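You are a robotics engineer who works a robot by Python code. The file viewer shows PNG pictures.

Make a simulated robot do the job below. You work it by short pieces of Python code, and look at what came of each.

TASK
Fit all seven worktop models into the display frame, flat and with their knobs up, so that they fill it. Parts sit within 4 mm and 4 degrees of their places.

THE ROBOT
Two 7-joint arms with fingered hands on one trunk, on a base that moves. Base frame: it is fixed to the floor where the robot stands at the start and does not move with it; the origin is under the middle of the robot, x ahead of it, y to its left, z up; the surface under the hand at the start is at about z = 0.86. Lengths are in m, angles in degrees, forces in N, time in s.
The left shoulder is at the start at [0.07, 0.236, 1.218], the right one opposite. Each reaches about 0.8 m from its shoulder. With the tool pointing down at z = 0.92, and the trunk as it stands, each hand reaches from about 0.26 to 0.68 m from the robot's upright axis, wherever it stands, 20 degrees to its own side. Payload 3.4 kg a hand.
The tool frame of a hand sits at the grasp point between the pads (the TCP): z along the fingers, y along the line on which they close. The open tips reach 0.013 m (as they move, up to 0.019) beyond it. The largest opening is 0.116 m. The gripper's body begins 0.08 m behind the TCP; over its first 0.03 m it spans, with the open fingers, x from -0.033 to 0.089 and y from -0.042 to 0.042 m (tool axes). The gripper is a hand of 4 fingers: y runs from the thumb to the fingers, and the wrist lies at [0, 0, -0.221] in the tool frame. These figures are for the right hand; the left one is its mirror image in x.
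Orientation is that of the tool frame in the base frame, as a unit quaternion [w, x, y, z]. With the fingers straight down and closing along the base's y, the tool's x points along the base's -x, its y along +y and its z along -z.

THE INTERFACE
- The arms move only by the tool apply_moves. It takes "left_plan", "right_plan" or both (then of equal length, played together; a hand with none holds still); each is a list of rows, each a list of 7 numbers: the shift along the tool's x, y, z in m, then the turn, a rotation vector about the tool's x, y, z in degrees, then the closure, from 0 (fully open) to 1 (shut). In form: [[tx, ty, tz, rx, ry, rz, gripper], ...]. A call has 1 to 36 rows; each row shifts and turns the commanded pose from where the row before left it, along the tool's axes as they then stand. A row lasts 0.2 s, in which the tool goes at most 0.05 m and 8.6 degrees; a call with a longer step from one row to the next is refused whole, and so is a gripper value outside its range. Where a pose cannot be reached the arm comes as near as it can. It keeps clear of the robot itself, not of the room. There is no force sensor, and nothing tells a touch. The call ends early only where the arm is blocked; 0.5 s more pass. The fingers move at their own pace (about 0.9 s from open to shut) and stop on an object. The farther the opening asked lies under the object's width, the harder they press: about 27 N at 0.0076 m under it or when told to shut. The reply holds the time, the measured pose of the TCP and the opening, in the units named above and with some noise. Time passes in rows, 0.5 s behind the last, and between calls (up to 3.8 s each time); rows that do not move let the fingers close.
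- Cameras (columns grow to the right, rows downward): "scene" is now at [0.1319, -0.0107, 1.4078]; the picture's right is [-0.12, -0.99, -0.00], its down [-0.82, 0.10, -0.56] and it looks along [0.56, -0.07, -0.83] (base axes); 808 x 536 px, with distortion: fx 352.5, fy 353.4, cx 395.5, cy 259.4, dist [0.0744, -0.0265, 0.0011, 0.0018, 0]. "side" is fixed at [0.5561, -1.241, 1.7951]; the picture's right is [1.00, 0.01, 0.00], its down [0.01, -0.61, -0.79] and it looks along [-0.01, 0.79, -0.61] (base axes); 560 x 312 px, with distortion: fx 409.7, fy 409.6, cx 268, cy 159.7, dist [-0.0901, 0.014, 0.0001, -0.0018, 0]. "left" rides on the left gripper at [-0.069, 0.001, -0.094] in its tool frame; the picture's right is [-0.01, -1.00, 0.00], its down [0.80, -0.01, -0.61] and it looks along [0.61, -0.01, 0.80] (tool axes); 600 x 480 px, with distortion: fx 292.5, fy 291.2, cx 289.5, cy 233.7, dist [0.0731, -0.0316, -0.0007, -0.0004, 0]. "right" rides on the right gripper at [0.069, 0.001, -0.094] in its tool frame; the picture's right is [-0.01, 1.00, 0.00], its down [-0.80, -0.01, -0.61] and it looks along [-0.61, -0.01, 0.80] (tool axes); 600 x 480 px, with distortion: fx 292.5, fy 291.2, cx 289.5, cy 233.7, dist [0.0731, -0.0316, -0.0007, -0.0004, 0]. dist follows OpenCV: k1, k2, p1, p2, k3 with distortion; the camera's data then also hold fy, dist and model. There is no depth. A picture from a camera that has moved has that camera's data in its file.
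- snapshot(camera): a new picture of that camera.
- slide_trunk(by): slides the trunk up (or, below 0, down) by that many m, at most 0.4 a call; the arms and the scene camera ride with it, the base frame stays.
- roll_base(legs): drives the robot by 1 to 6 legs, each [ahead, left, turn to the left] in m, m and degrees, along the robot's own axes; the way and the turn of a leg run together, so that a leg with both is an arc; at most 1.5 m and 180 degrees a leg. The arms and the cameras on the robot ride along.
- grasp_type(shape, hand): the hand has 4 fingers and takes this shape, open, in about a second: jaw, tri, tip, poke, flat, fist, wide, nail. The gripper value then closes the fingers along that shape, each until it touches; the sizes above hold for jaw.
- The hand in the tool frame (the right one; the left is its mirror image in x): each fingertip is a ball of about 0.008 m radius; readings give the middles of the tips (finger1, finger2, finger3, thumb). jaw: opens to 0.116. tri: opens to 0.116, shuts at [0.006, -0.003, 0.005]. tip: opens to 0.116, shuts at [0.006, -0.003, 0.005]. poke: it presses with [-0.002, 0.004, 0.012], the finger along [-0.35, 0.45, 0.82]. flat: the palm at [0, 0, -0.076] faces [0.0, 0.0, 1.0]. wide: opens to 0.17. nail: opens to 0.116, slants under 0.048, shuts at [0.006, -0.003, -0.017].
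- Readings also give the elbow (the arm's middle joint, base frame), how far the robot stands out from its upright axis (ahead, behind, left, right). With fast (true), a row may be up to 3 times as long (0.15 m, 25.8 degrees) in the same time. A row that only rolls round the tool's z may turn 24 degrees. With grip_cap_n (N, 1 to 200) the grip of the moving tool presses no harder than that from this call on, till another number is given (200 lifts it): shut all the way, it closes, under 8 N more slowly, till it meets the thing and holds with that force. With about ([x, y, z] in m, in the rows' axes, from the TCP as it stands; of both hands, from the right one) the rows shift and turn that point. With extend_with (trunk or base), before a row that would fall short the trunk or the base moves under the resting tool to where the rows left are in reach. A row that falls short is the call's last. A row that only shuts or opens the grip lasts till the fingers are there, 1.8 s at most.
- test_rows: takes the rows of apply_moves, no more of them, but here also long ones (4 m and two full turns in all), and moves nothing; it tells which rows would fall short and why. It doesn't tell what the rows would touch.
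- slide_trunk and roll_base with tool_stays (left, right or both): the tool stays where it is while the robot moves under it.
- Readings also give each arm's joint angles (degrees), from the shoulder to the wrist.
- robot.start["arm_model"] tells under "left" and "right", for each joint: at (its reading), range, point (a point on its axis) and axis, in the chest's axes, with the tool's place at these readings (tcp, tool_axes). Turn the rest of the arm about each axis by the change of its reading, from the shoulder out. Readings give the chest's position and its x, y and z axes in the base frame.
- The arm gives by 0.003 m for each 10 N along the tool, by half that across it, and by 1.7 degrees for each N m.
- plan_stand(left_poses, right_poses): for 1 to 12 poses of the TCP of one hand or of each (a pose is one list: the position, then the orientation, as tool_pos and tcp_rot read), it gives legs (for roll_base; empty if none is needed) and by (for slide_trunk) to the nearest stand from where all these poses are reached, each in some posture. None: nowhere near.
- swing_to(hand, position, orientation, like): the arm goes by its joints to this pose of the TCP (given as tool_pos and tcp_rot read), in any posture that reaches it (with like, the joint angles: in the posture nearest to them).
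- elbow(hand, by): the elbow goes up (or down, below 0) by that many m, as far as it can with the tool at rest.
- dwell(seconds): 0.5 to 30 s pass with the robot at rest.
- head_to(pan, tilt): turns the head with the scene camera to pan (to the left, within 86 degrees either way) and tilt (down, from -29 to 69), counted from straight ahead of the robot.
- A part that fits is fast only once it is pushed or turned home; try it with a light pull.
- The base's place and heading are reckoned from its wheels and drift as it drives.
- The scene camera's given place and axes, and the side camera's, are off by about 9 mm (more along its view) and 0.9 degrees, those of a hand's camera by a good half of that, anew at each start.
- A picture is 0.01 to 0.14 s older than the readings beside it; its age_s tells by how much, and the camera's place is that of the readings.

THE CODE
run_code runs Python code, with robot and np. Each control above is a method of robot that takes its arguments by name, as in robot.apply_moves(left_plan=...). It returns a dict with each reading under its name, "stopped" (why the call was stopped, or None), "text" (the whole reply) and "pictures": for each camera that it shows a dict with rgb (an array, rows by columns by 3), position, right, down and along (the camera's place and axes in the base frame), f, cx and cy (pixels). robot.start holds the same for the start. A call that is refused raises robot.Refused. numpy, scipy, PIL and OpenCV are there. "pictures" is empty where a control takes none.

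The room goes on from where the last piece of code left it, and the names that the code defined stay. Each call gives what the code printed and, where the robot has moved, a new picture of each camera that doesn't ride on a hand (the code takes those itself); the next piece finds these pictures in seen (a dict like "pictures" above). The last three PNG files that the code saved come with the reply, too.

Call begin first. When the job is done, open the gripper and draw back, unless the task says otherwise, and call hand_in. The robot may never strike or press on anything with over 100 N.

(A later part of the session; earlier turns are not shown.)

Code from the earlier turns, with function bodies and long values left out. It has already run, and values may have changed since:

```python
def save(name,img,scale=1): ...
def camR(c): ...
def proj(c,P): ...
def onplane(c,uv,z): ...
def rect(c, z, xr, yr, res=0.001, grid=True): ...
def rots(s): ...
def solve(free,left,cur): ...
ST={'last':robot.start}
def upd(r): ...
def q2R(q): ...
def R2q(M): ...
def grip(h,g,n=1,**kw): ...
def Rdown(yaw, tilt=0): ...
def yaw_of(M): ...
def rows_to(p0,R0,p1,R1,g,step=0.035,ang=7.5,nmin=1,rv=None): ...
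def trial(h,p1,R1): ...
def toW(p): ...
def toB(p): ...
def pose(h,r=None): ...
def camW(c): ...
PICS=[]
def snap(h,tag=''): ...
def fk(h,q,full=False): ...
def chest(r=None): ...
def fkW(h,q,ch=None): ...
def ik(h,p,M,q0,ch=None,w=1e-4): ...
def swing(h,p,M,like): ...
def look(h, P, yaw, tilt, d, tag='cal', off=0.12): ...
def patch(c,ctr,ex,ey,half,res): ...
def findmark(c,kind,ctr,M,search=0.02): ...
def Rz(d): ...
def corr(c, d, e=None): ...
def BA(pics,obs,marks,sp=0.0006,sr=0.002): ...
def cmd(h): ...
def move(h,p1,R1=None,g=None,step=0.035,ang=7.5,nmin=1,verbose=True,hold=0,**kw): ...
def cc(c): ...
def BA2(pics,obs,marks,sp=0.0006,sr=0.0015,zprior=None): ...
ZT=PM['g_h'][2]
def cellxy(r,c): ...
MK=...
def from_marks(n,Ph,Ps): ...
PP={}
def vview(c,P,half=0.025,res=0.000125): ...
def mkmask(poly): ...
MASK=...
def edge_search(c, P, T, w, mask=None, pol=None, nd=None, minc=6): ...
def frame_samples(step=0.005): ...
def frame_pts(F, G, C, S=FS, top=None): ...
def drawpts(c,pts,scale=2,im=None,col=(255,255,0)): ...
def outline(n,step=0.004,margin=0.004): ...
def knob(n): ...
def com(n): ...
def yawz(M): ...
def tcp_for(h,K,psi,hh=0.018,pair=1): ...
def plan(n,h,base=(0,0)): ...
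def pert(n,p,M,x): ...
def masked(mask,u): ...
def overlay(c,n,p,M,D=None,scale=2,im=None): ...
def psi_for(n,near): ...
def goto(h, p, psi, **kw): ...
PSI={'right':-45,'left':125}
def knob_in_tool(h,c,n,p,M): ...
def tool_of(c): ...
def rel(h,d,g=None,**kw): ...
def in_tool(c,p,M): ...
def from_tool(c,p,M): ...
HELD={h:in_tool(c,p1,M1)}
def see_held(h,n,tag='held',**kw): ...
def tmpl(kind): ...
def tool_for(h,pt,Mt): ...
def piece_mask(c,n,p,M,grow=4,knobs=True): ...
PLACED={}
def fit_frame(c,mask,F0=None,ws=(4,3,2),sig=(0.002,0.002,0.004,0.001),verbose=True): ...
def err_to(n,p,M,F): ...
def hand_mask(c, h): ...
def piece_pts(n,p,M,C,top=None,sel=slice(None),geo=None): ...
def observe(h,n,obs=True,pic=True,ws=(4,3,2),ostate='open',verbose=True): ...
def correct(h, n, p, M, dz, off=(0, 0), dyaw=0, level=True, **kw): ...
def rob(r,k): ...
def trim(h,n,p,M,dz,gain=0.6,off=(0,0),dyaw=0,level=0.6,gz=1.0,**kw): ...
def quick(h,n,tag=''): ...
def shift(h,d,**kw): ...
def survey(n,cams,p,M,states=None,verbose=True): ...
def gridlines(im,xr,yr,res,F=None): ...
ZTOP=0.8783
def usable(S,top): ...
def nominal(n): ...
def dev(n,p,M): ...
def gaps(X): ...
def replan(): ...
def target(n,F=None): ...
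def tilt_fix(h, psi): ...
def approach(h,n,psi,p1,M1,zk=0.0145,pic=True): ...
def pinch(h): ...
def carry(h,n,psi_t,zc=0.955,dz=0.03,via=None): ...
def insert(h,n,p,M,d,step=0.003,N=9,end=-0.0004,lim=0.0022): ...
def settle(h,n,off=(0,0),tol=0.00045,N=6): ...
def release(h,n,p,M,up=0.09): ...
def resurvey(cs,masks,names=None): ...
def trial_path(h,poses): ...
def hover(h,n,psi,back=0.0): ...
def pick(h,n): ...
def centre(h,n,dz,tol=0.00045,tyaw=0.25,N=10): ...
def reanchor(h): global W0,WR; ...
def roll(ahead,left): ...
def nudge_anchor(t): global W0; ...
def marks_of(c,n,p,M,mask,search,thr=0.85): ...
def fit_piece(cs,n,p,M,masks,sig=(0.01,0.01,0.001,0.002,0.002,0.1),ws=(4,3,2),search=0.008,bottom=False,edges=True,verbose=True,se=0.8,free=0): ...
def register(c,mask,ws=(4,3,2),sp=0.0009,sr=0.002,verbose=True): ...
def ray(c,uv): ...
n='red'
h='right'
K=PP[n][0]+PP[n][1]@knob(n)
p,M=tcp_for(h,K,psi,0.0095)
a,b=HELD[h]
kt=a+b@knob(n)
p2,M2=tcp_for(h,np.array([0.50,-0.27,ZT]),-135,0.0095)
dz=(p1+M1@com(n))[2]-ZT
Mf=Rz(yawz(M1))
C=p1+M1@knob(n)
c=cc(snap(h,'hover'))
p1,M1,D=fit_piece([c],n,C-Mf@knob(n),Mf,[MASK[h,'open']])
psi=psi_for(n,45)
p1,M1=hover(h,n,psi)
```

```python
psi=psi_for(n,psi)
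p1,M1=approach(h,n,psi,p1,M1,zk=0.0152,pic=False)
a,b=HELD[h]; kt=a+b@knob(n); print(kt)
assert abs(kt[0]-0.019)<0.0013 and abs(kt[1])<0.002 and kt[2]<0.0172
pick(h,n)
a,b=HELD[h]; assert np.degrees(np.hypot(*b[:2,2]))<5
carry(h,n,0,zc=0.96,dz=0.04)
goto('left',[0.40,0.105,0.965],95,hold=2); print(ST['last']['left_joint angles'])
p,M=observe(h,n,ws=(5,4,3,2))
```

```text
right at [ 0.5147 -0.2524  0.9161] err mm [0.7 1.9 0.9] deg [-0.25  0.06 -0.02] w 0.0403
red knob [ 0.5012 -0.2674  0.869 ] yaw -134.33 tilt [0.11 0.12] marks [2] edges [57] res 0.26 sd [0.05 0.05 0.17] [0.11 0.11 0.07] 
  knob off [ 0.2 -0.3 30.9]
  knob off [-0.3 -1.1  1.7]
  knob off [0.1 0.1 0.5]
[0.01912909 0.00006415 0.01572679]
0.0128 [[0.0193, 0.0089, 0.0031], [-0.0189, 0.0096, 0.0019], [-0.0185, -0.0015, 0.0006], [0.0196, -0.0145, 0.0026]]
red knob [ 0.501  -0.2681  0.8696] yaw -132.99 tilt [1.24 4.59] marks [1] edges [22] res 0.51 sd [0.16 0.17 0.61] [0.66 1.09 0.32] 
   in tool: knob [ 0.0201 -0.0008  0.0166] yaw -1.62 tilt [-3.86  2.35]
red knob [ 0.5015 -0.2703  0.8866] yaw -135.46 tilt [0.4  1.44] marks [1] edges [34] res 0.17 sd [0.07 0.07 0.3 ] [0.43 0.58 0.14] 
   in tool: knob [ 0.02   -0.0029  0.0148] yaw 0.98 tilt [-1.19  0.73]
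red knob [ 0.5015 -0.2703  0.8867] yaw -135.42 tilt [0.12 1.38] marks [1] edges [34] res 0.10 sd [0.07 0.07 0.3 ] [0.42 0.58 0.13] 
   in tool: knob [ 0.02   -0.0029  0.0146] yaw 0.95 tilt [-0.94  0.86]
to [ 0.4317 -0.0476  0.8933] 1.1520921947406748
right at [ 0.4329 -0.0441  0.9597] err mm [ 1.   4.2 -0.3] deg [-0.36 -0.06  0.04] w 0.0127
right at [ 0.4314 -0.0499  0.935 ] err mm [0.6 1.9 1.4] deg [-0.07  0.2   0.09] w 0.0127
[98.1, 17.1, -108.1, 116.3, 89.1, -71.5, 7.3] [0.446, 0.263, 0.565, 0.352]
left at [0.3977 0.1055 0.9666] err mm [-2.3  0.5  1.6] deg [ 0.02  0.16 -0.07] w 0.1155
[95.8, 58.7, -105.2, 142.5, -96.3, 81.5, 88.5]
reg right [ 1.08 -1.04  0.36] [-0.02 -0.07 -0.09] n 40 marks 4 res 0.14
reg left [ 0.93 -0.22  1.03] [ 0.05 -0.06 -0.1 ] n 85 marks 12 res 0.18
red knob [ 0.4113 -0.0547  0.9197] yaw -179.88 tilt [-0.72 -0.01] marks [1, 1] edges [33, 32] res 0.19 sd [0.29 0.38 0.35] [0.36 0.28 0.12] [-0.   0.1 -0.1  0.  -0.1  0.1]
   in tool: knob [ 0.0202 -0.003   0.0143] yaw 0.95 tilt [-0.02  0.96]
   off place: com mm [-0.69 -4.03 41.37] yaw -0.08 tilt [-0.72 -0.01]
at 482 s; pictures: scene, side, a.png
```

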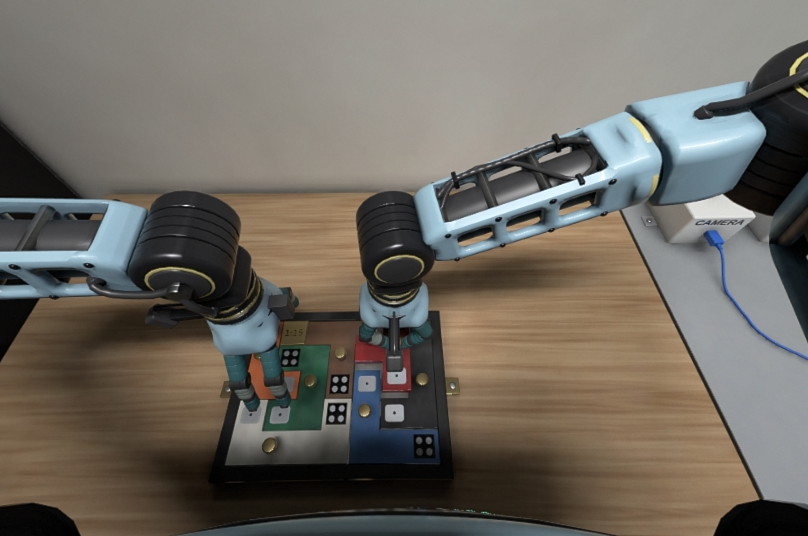

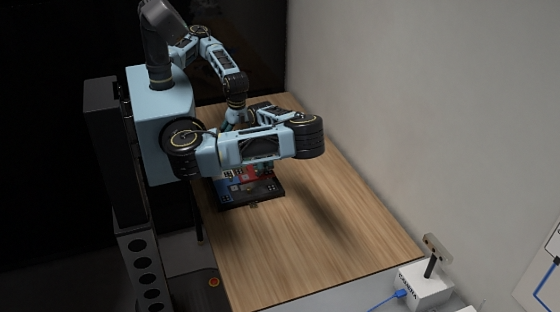

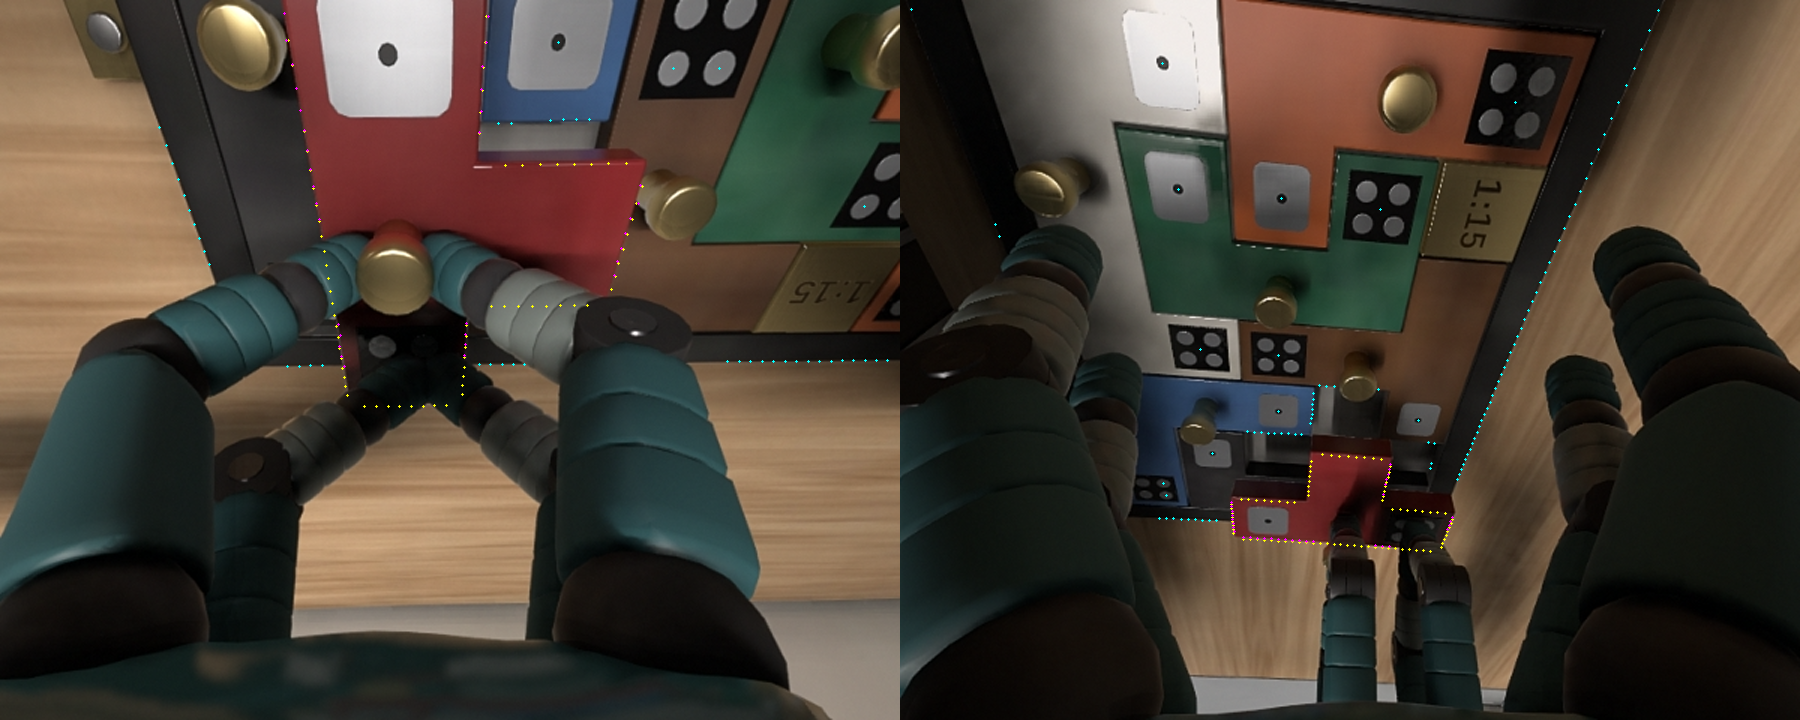

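```python
correct(h,n,p,M,0.022,step=0.008,hold=2)
p,M,d,dy=centre(h,n,0.0145)
ok,p,M,d,dy=insert(h,n,p,M,d); print(ok)
p,M=observe(h,n,verbose=False)
```

```text
right at [ 0.4316 -0.047   0.9136] err mm [ 0.   0.8 -0.4] deg [-0.28  0.22 -0.09] w 0.0127
c off [-0.32 -0.5  21.73] yaw 0.05 tilt [-0.57  0.37] | read-cmd [ 0.   0.8 -0.4] t 482.9
c0 off [-0.33  0.11 14.  ] yaw 0.20 tilt [-1.01  0.69] | read-cmd [-0.1  0.9 -0.7] t 484.0
c1 off [-0.43  0.7  14.18] yaw 0.04 tilt [ 0.26 -0.48] | read-cmd [-0.3  1.6 -0.8] t 484.7
c2 off [-0.39  0.22 14.81] yaw 0.09 tilt [ 0.22 -0.59] | read-cmd [-0.4  1.3 -0.3] t 485.4
c3 off [-0.38 -0.13 14.74] yaw 0.08 tilt [ 0.23 -0.03] | read-cmd [-0.6  1.1 -0.3] t 485.8
i0 off [-0.28 -0.36 11.7 ] yaw 0.17 tilt [0.19 0.28] | read-cmd [ 0.6 -0.3 -0.4] t 486.4
      press -0.0 [ 0.0202 -0.0028  0.014 ]
i1 off [-0.23  0.31  8.34] yaw 0.12 tilt [0.1 0.2] | read-cmd [-0.4  1.5 -0.4] t 487.0
      press -0.4 [ 0.0202 -0.0029  0.014 ]
i2 off [ 0.   -0.75  4.41] yaw 0.11 tilt [ 0.19 -0.23] | read-cmd [-0.3  0.9 -0.9] t 487.8
      press -1.3 [ 0.0202 -0.003   0.0142]
i3 off [0.17 0.93 2.16] yaw 0.48 tilt [-0.07  0.48] | read-cmd [ 0.9  2.7 -0.2] t 488.5
      press -0.6 [ 0.0202 -0.0027  0.014 ]
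i4 off [-0.49 -0.39  0.84] yaw -0.48 tilt [-0.94  0.13] | read-cmd [-1.   1.4 -0.9] t 489.1
      press 0.7 [ 0.0202 -0.0031  0.0136]
i5 off [-0.53 -0.42  0.85] yaw -0.37 tilt [-1.31  0.12] | read-cmd [-1.4  1.1  0.3] t 489.6
      press 1.9 [ 0.0202 -0.0031  0.0136]
i6 off [-0.55 -0.21  1.19] yaw -0.20 tilt [-1.54  0.92] | read-cmd [-1.6  0.9  1.5] t 490.1
      press 3.5 [ 0.0203 -0.0028  0.013 ]
BLOCKED
False
   off place: com mm [-0.55 -0.28  1.14] yaw -0.23 tilt [-1.62  0.72]
at 490 s; pictures: scene, side, a.png
```

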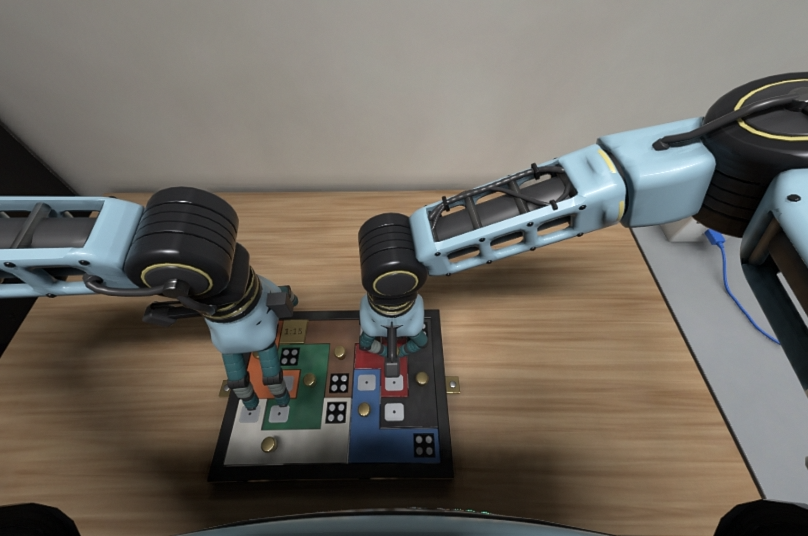

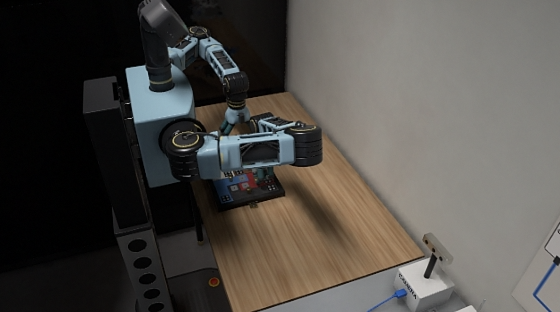

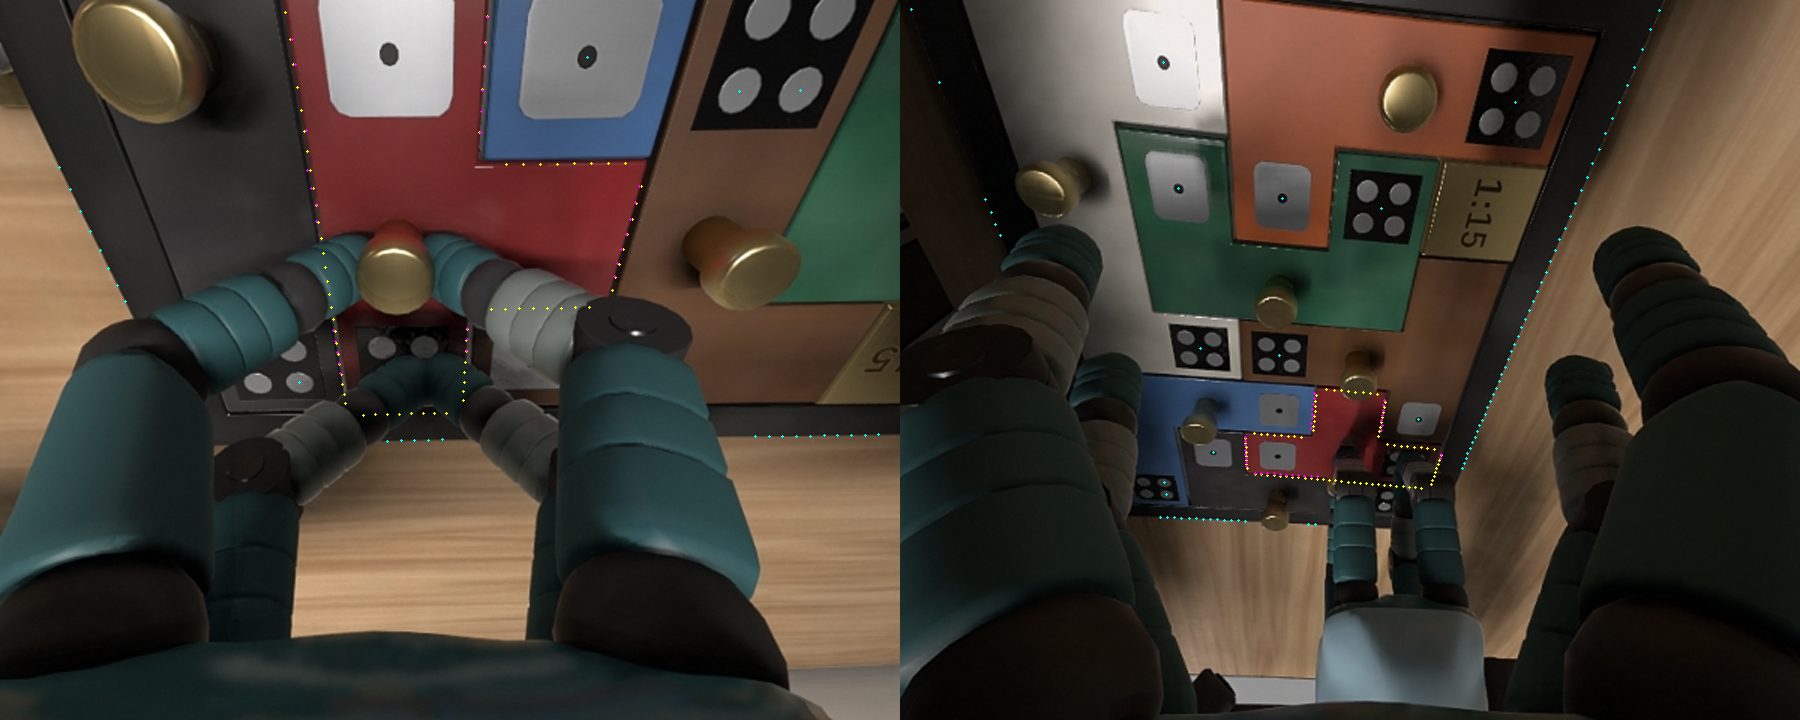

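```python
shift(h,[0,0,0.0025],hold=1)
Mf=Rz(yawz(M)); C=p+M@com(n); C[2]=ZTOP
release(h,n,C-Mf@com(n),Mf)
goto('left',[0.47,0.26,1.0],80)
T=[]
for P_,yw,tl,d_ in [([0.385,0.0,0.878],0,22,0.27),([0.385,0.02,0.878],-90,15,0.28),([0.40,0.0,0.878],80,10,0.27)]:
    if yw==80: goto('right',[0.42,-0.05,1.03],0)
    look('right',P_,yw,tl,d_,'final'); PSI['right']=yw; T.append(cc(PICS[-1]))
mo=MASK['right','open']
ks=[register(t,mo) for t in T]
def triang(obs):
    A=np.zeros((3,3)); b=np.zeros(3)
    for c_,uv in obs:
        d=ray(c_,uv)[0]; Q=np.eye(3)-np.outer(d,d); A+=Q; b+=Q@c_['position']
    return np.linalg.solve(A,b)
for n_,(p_,M_) in PLACED.items():
    Ps=[]
    for kind,cell in zip(('hob','sink'),MK[n_]):
        o=[]
        for k_ in ks:
            Q=p_+M_@cellxy(*cell)
            if masked(mo,proj(k_,Q)): continue
            uv,s,_=findmark(k_,kind,Q,M_,0.004)
            if uv is not None and s>0.85: o.append((k_,uv))
        Ps.append(triang(o) if len(o)>1 else onplane(o[0][0],o[0][1],ZTOP)[0]*[1,1,np.nan])
    pp,MM=from_marks(n_,np.nan_to_num(Ps[0]),np.nan_to_num(Ps[1])); x=dev(n_,pp,MM)
    print('%-7s off mm'%n_,(x[:2]*1e3).round(1),'turn %.2f'%np.degrees(x[2]),'mark heights',np.round([Ps[0][2],Ps[1][2]],4))
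save('b.png',gridlines(rect(ks[1],0.8782,(0.24,0.50),(-0.14,0.20),0.00025,grid=False),(0.24,0.50),(-0.14,0.20),0.00025))
save('a.png',np.hstack([t['rgb'] for t in T]))
```

```text
red knob [ 0.4125 -0.0508  0.8779] yaw -179.91 tilt [-0.13  0.02] marks [2, 2] edges [50, 0] res 0.27 sd [0.22 0.27 0.31] [0.43 0.18 0.11] [ 0.1 -0.  -0.1 -0.2  0.   0.1]
   off place: com mm [ 0.48 -0.15 -0.43] yaw -0.11 tilt [-0.13  0.02]
left at [0.4684 0.2613 1.0012] err mm [-1.6  1.3  1.2] deg [ 0.2   0.11 -0.1 ] w 0.1155
right at [ 0.3738 -0.0007  1.03  ] err mm [-0.4  0.3 -2.1] deg [-0.34 -0.25  0.35] w 0.116
   j [96.3, 8.5, -93.8, 102.3, 117.3, -85.0, 1.6]
right at [0.385  0.0519 1.0387] err mm [ 1.  -0.2 -0.6] deg [-0.08 -0.14  0.03] w 0.116
   j [116.3, 6.5, -102.5, 115.4, 106.6, -56.9, 104.5]
right at [ 0.4205 -0.0475  1.0306] err mm [0.5 2.5 0.6] deg [-0.13 -0.09  0.25] w 0.116
right at [ 0.3927 -0.041   1.0256] err mm [-0.8  1.1 -0.9] deg [-0.07  0.15  0.26] w 0.116
   j [103.2, 8.6, -94.8, 112.6, 104.8, -91.8, -67.5]
reg right [ 1.59 -1.15  0.32] [-0.06 -0.1  -0.06] n 94 marks 15 res 0.11
reg right [ 0.1  -0.07  0.17] [ 0.    0.01 -0.04] n 98 marks 14 res 0.11
reg right [-0.1  -0.58 -0.35] [-0.03  0.01 -0.05] n 104 marks 17 res 0.08
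green   off mm [-0.1 -0.2] turn -0.05 mark heights [0.878  0.8784]
orange  off mm [ 0.5 -0.1] turn -0.33 mark heights [0.8781 0.8782]
white   off mm [0.5 0.5] turn -0.35 mark heights [0.8783 0.8783]
black   off mm [-0.2 -0.8] turn -0.05 mark heights [0.8784 0.8785]
blue    off mm [-0.4 -0.3] turn -0.09 mark heights [0.8783 0.8781]
brown   off mm [-0.4  0.3] turn 0.51 mark heights [0.8781 0.8783]
red     off mm [ 0.1 -0.4] turn -0.12 mark heights [0.8783 0.8784]
at 510 s; pictures: scene, side, b.png, a.png
```

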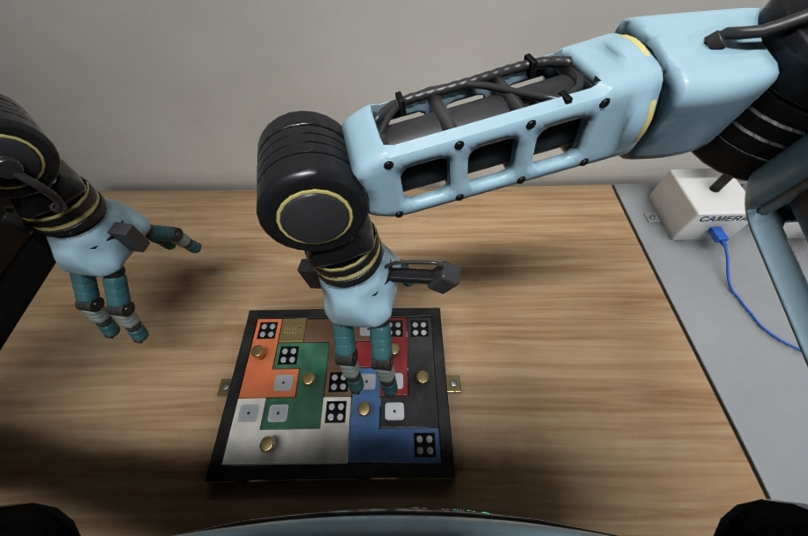

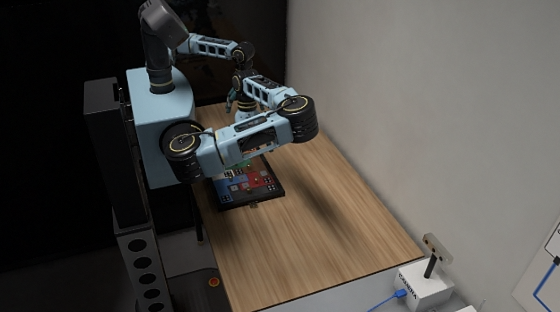

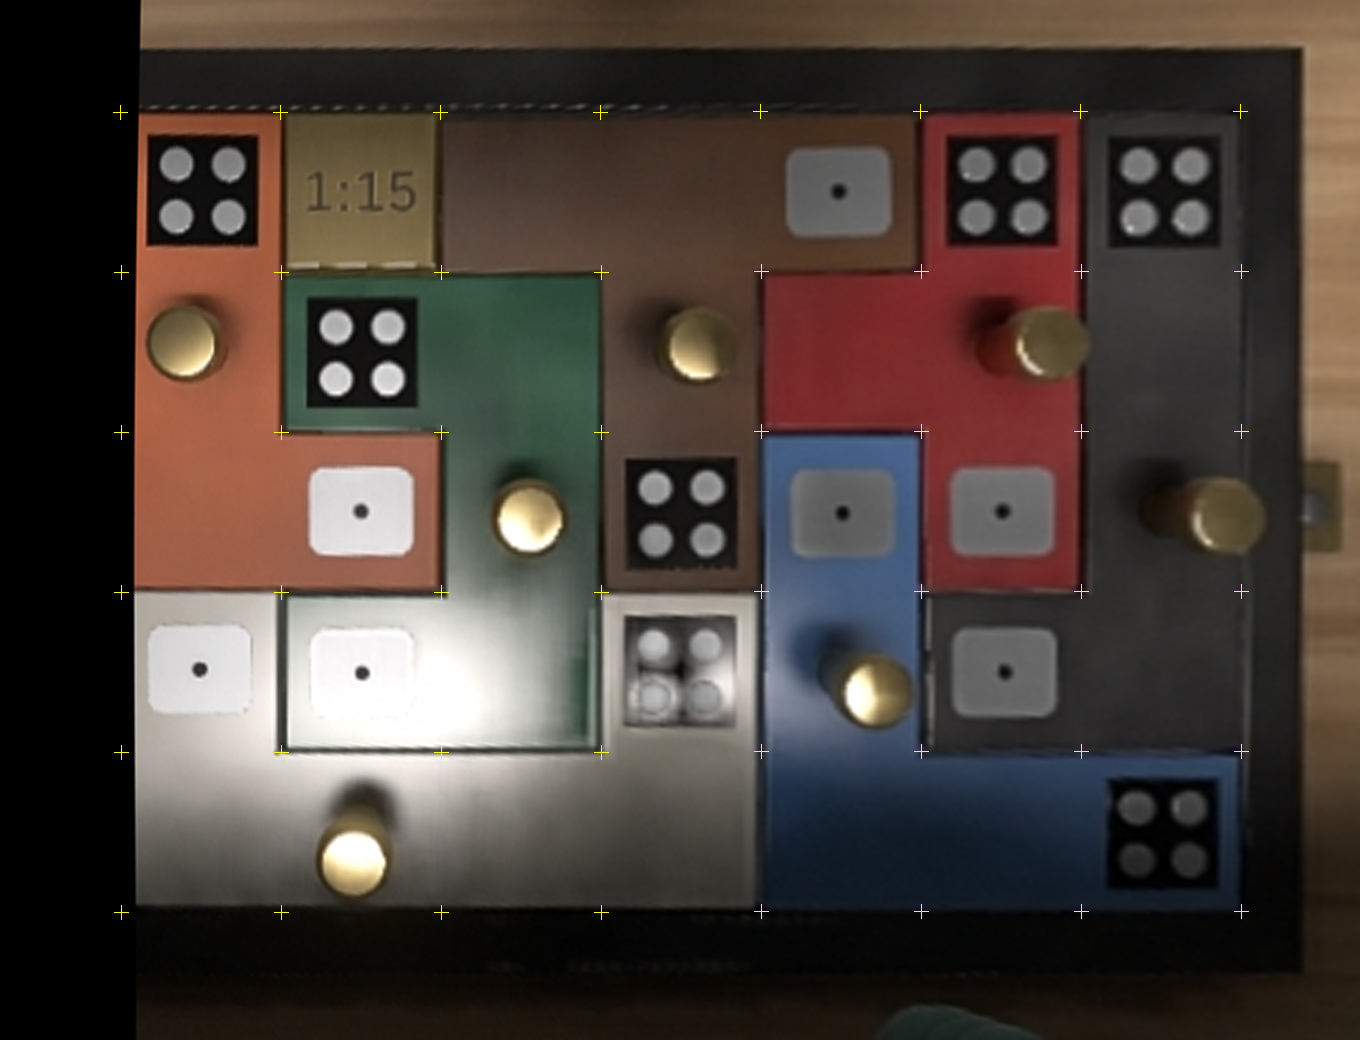

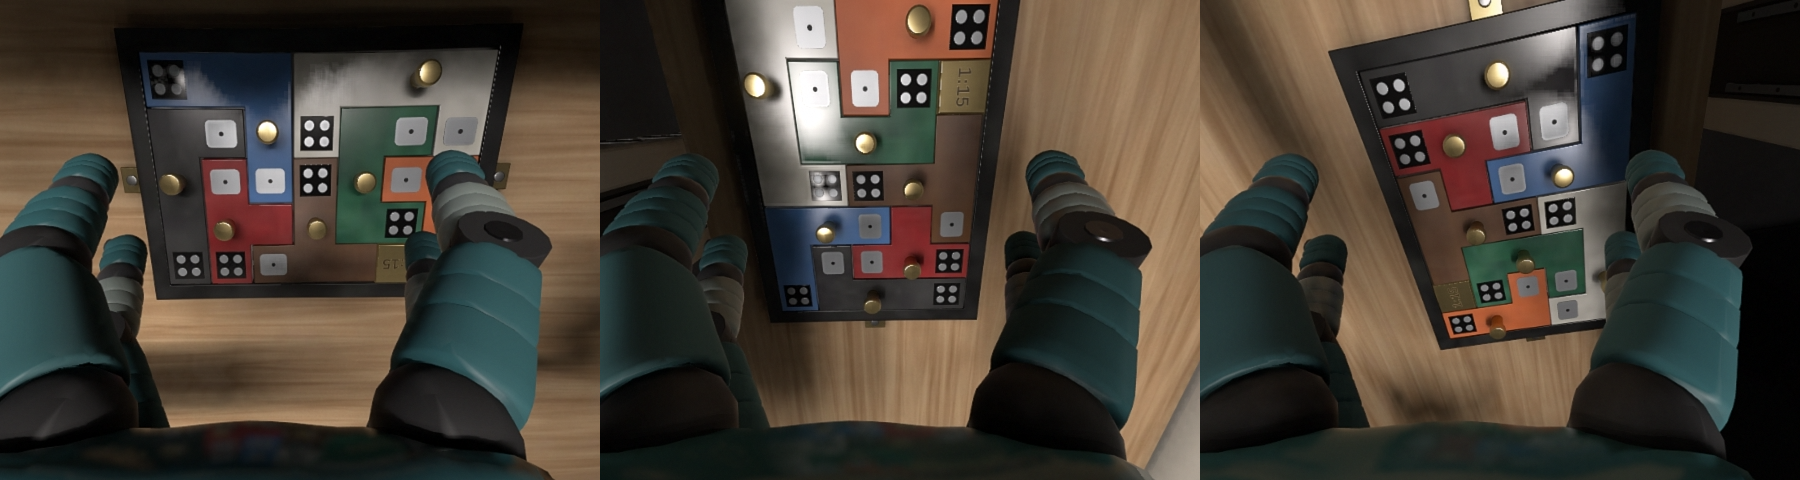

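```python
goto('right',[0.48,-0.30,1.08],20); goto('left',[0.49,0.27,1.08],45)
upd(robot.dwell(seconds=2))
s=snap('scene'); save('a.png',s['rgb'][280:510,180:490],4)
print(ST['last']['left_gripper_width'],ST['last']['right_gripper_width'])
```

```text
right at [ 0.4804 -0.2994  1.0803] err mm [0.4 0.6 0.3] deg [-0.23 -0.23  0.01] w 0.116
left at [0.4892 0.2711 1.082 ] err mm [-0.8  1.1  2. ] deg [ 0.    0.   -0.08] w 0.1155
0.1155 0.116
at 517 s; pictures: scene, side, a.png
```

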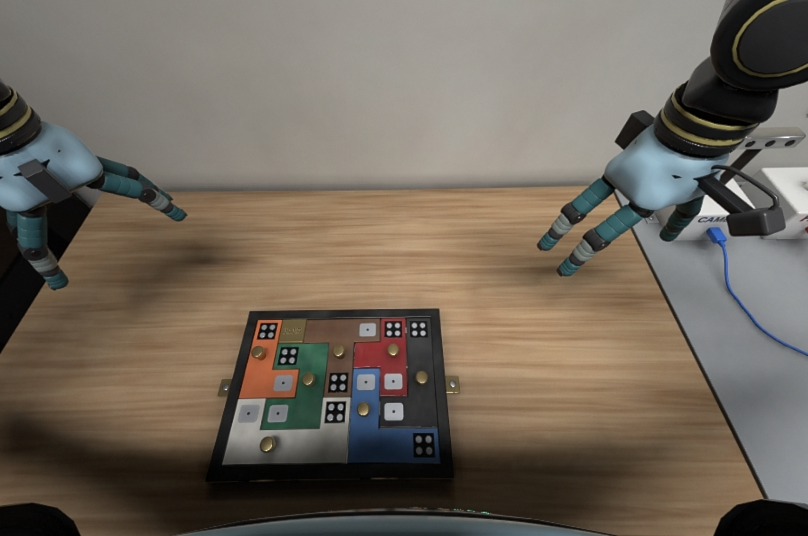

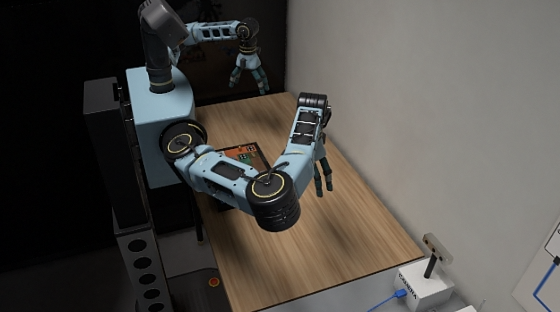

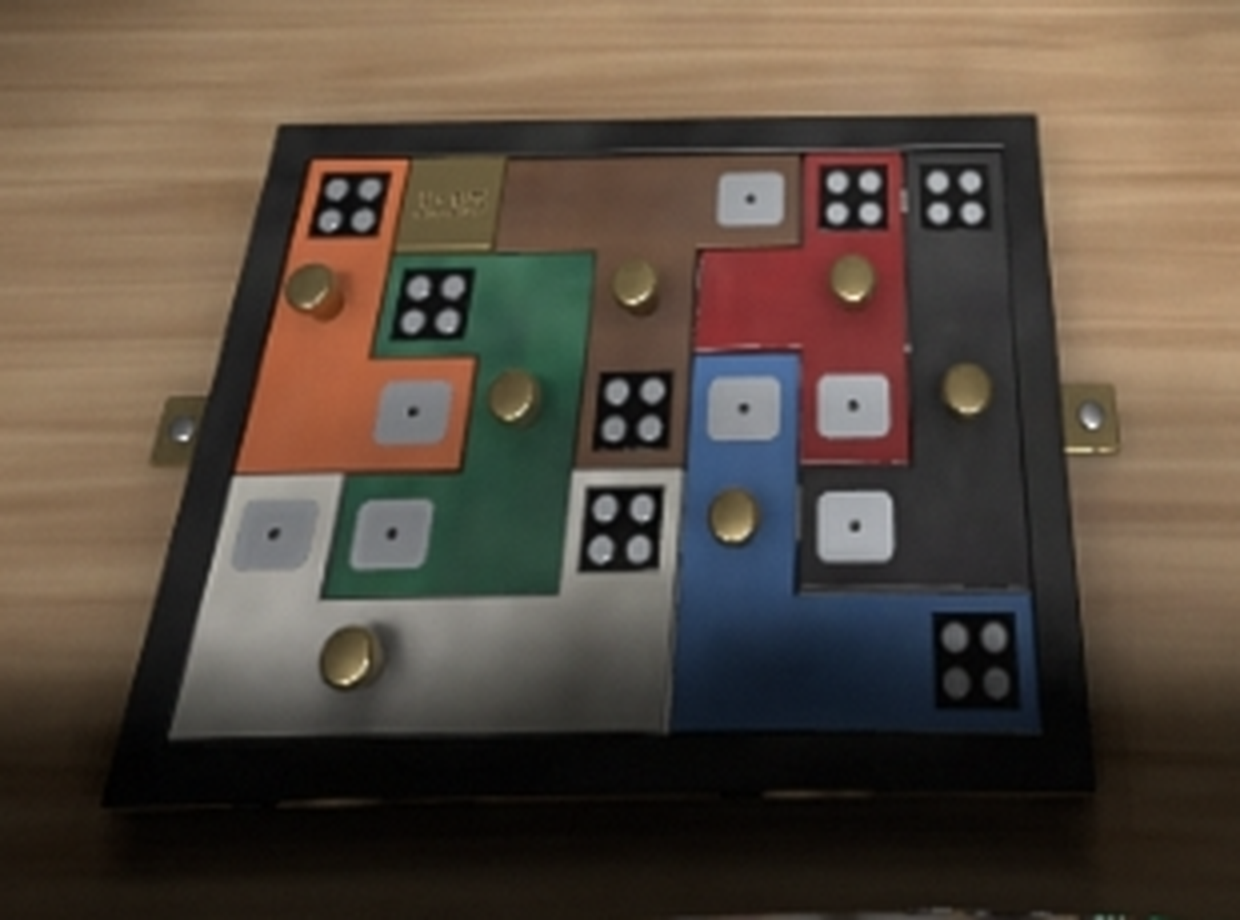

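Request:
hand_in()

```text
Handed in.
```

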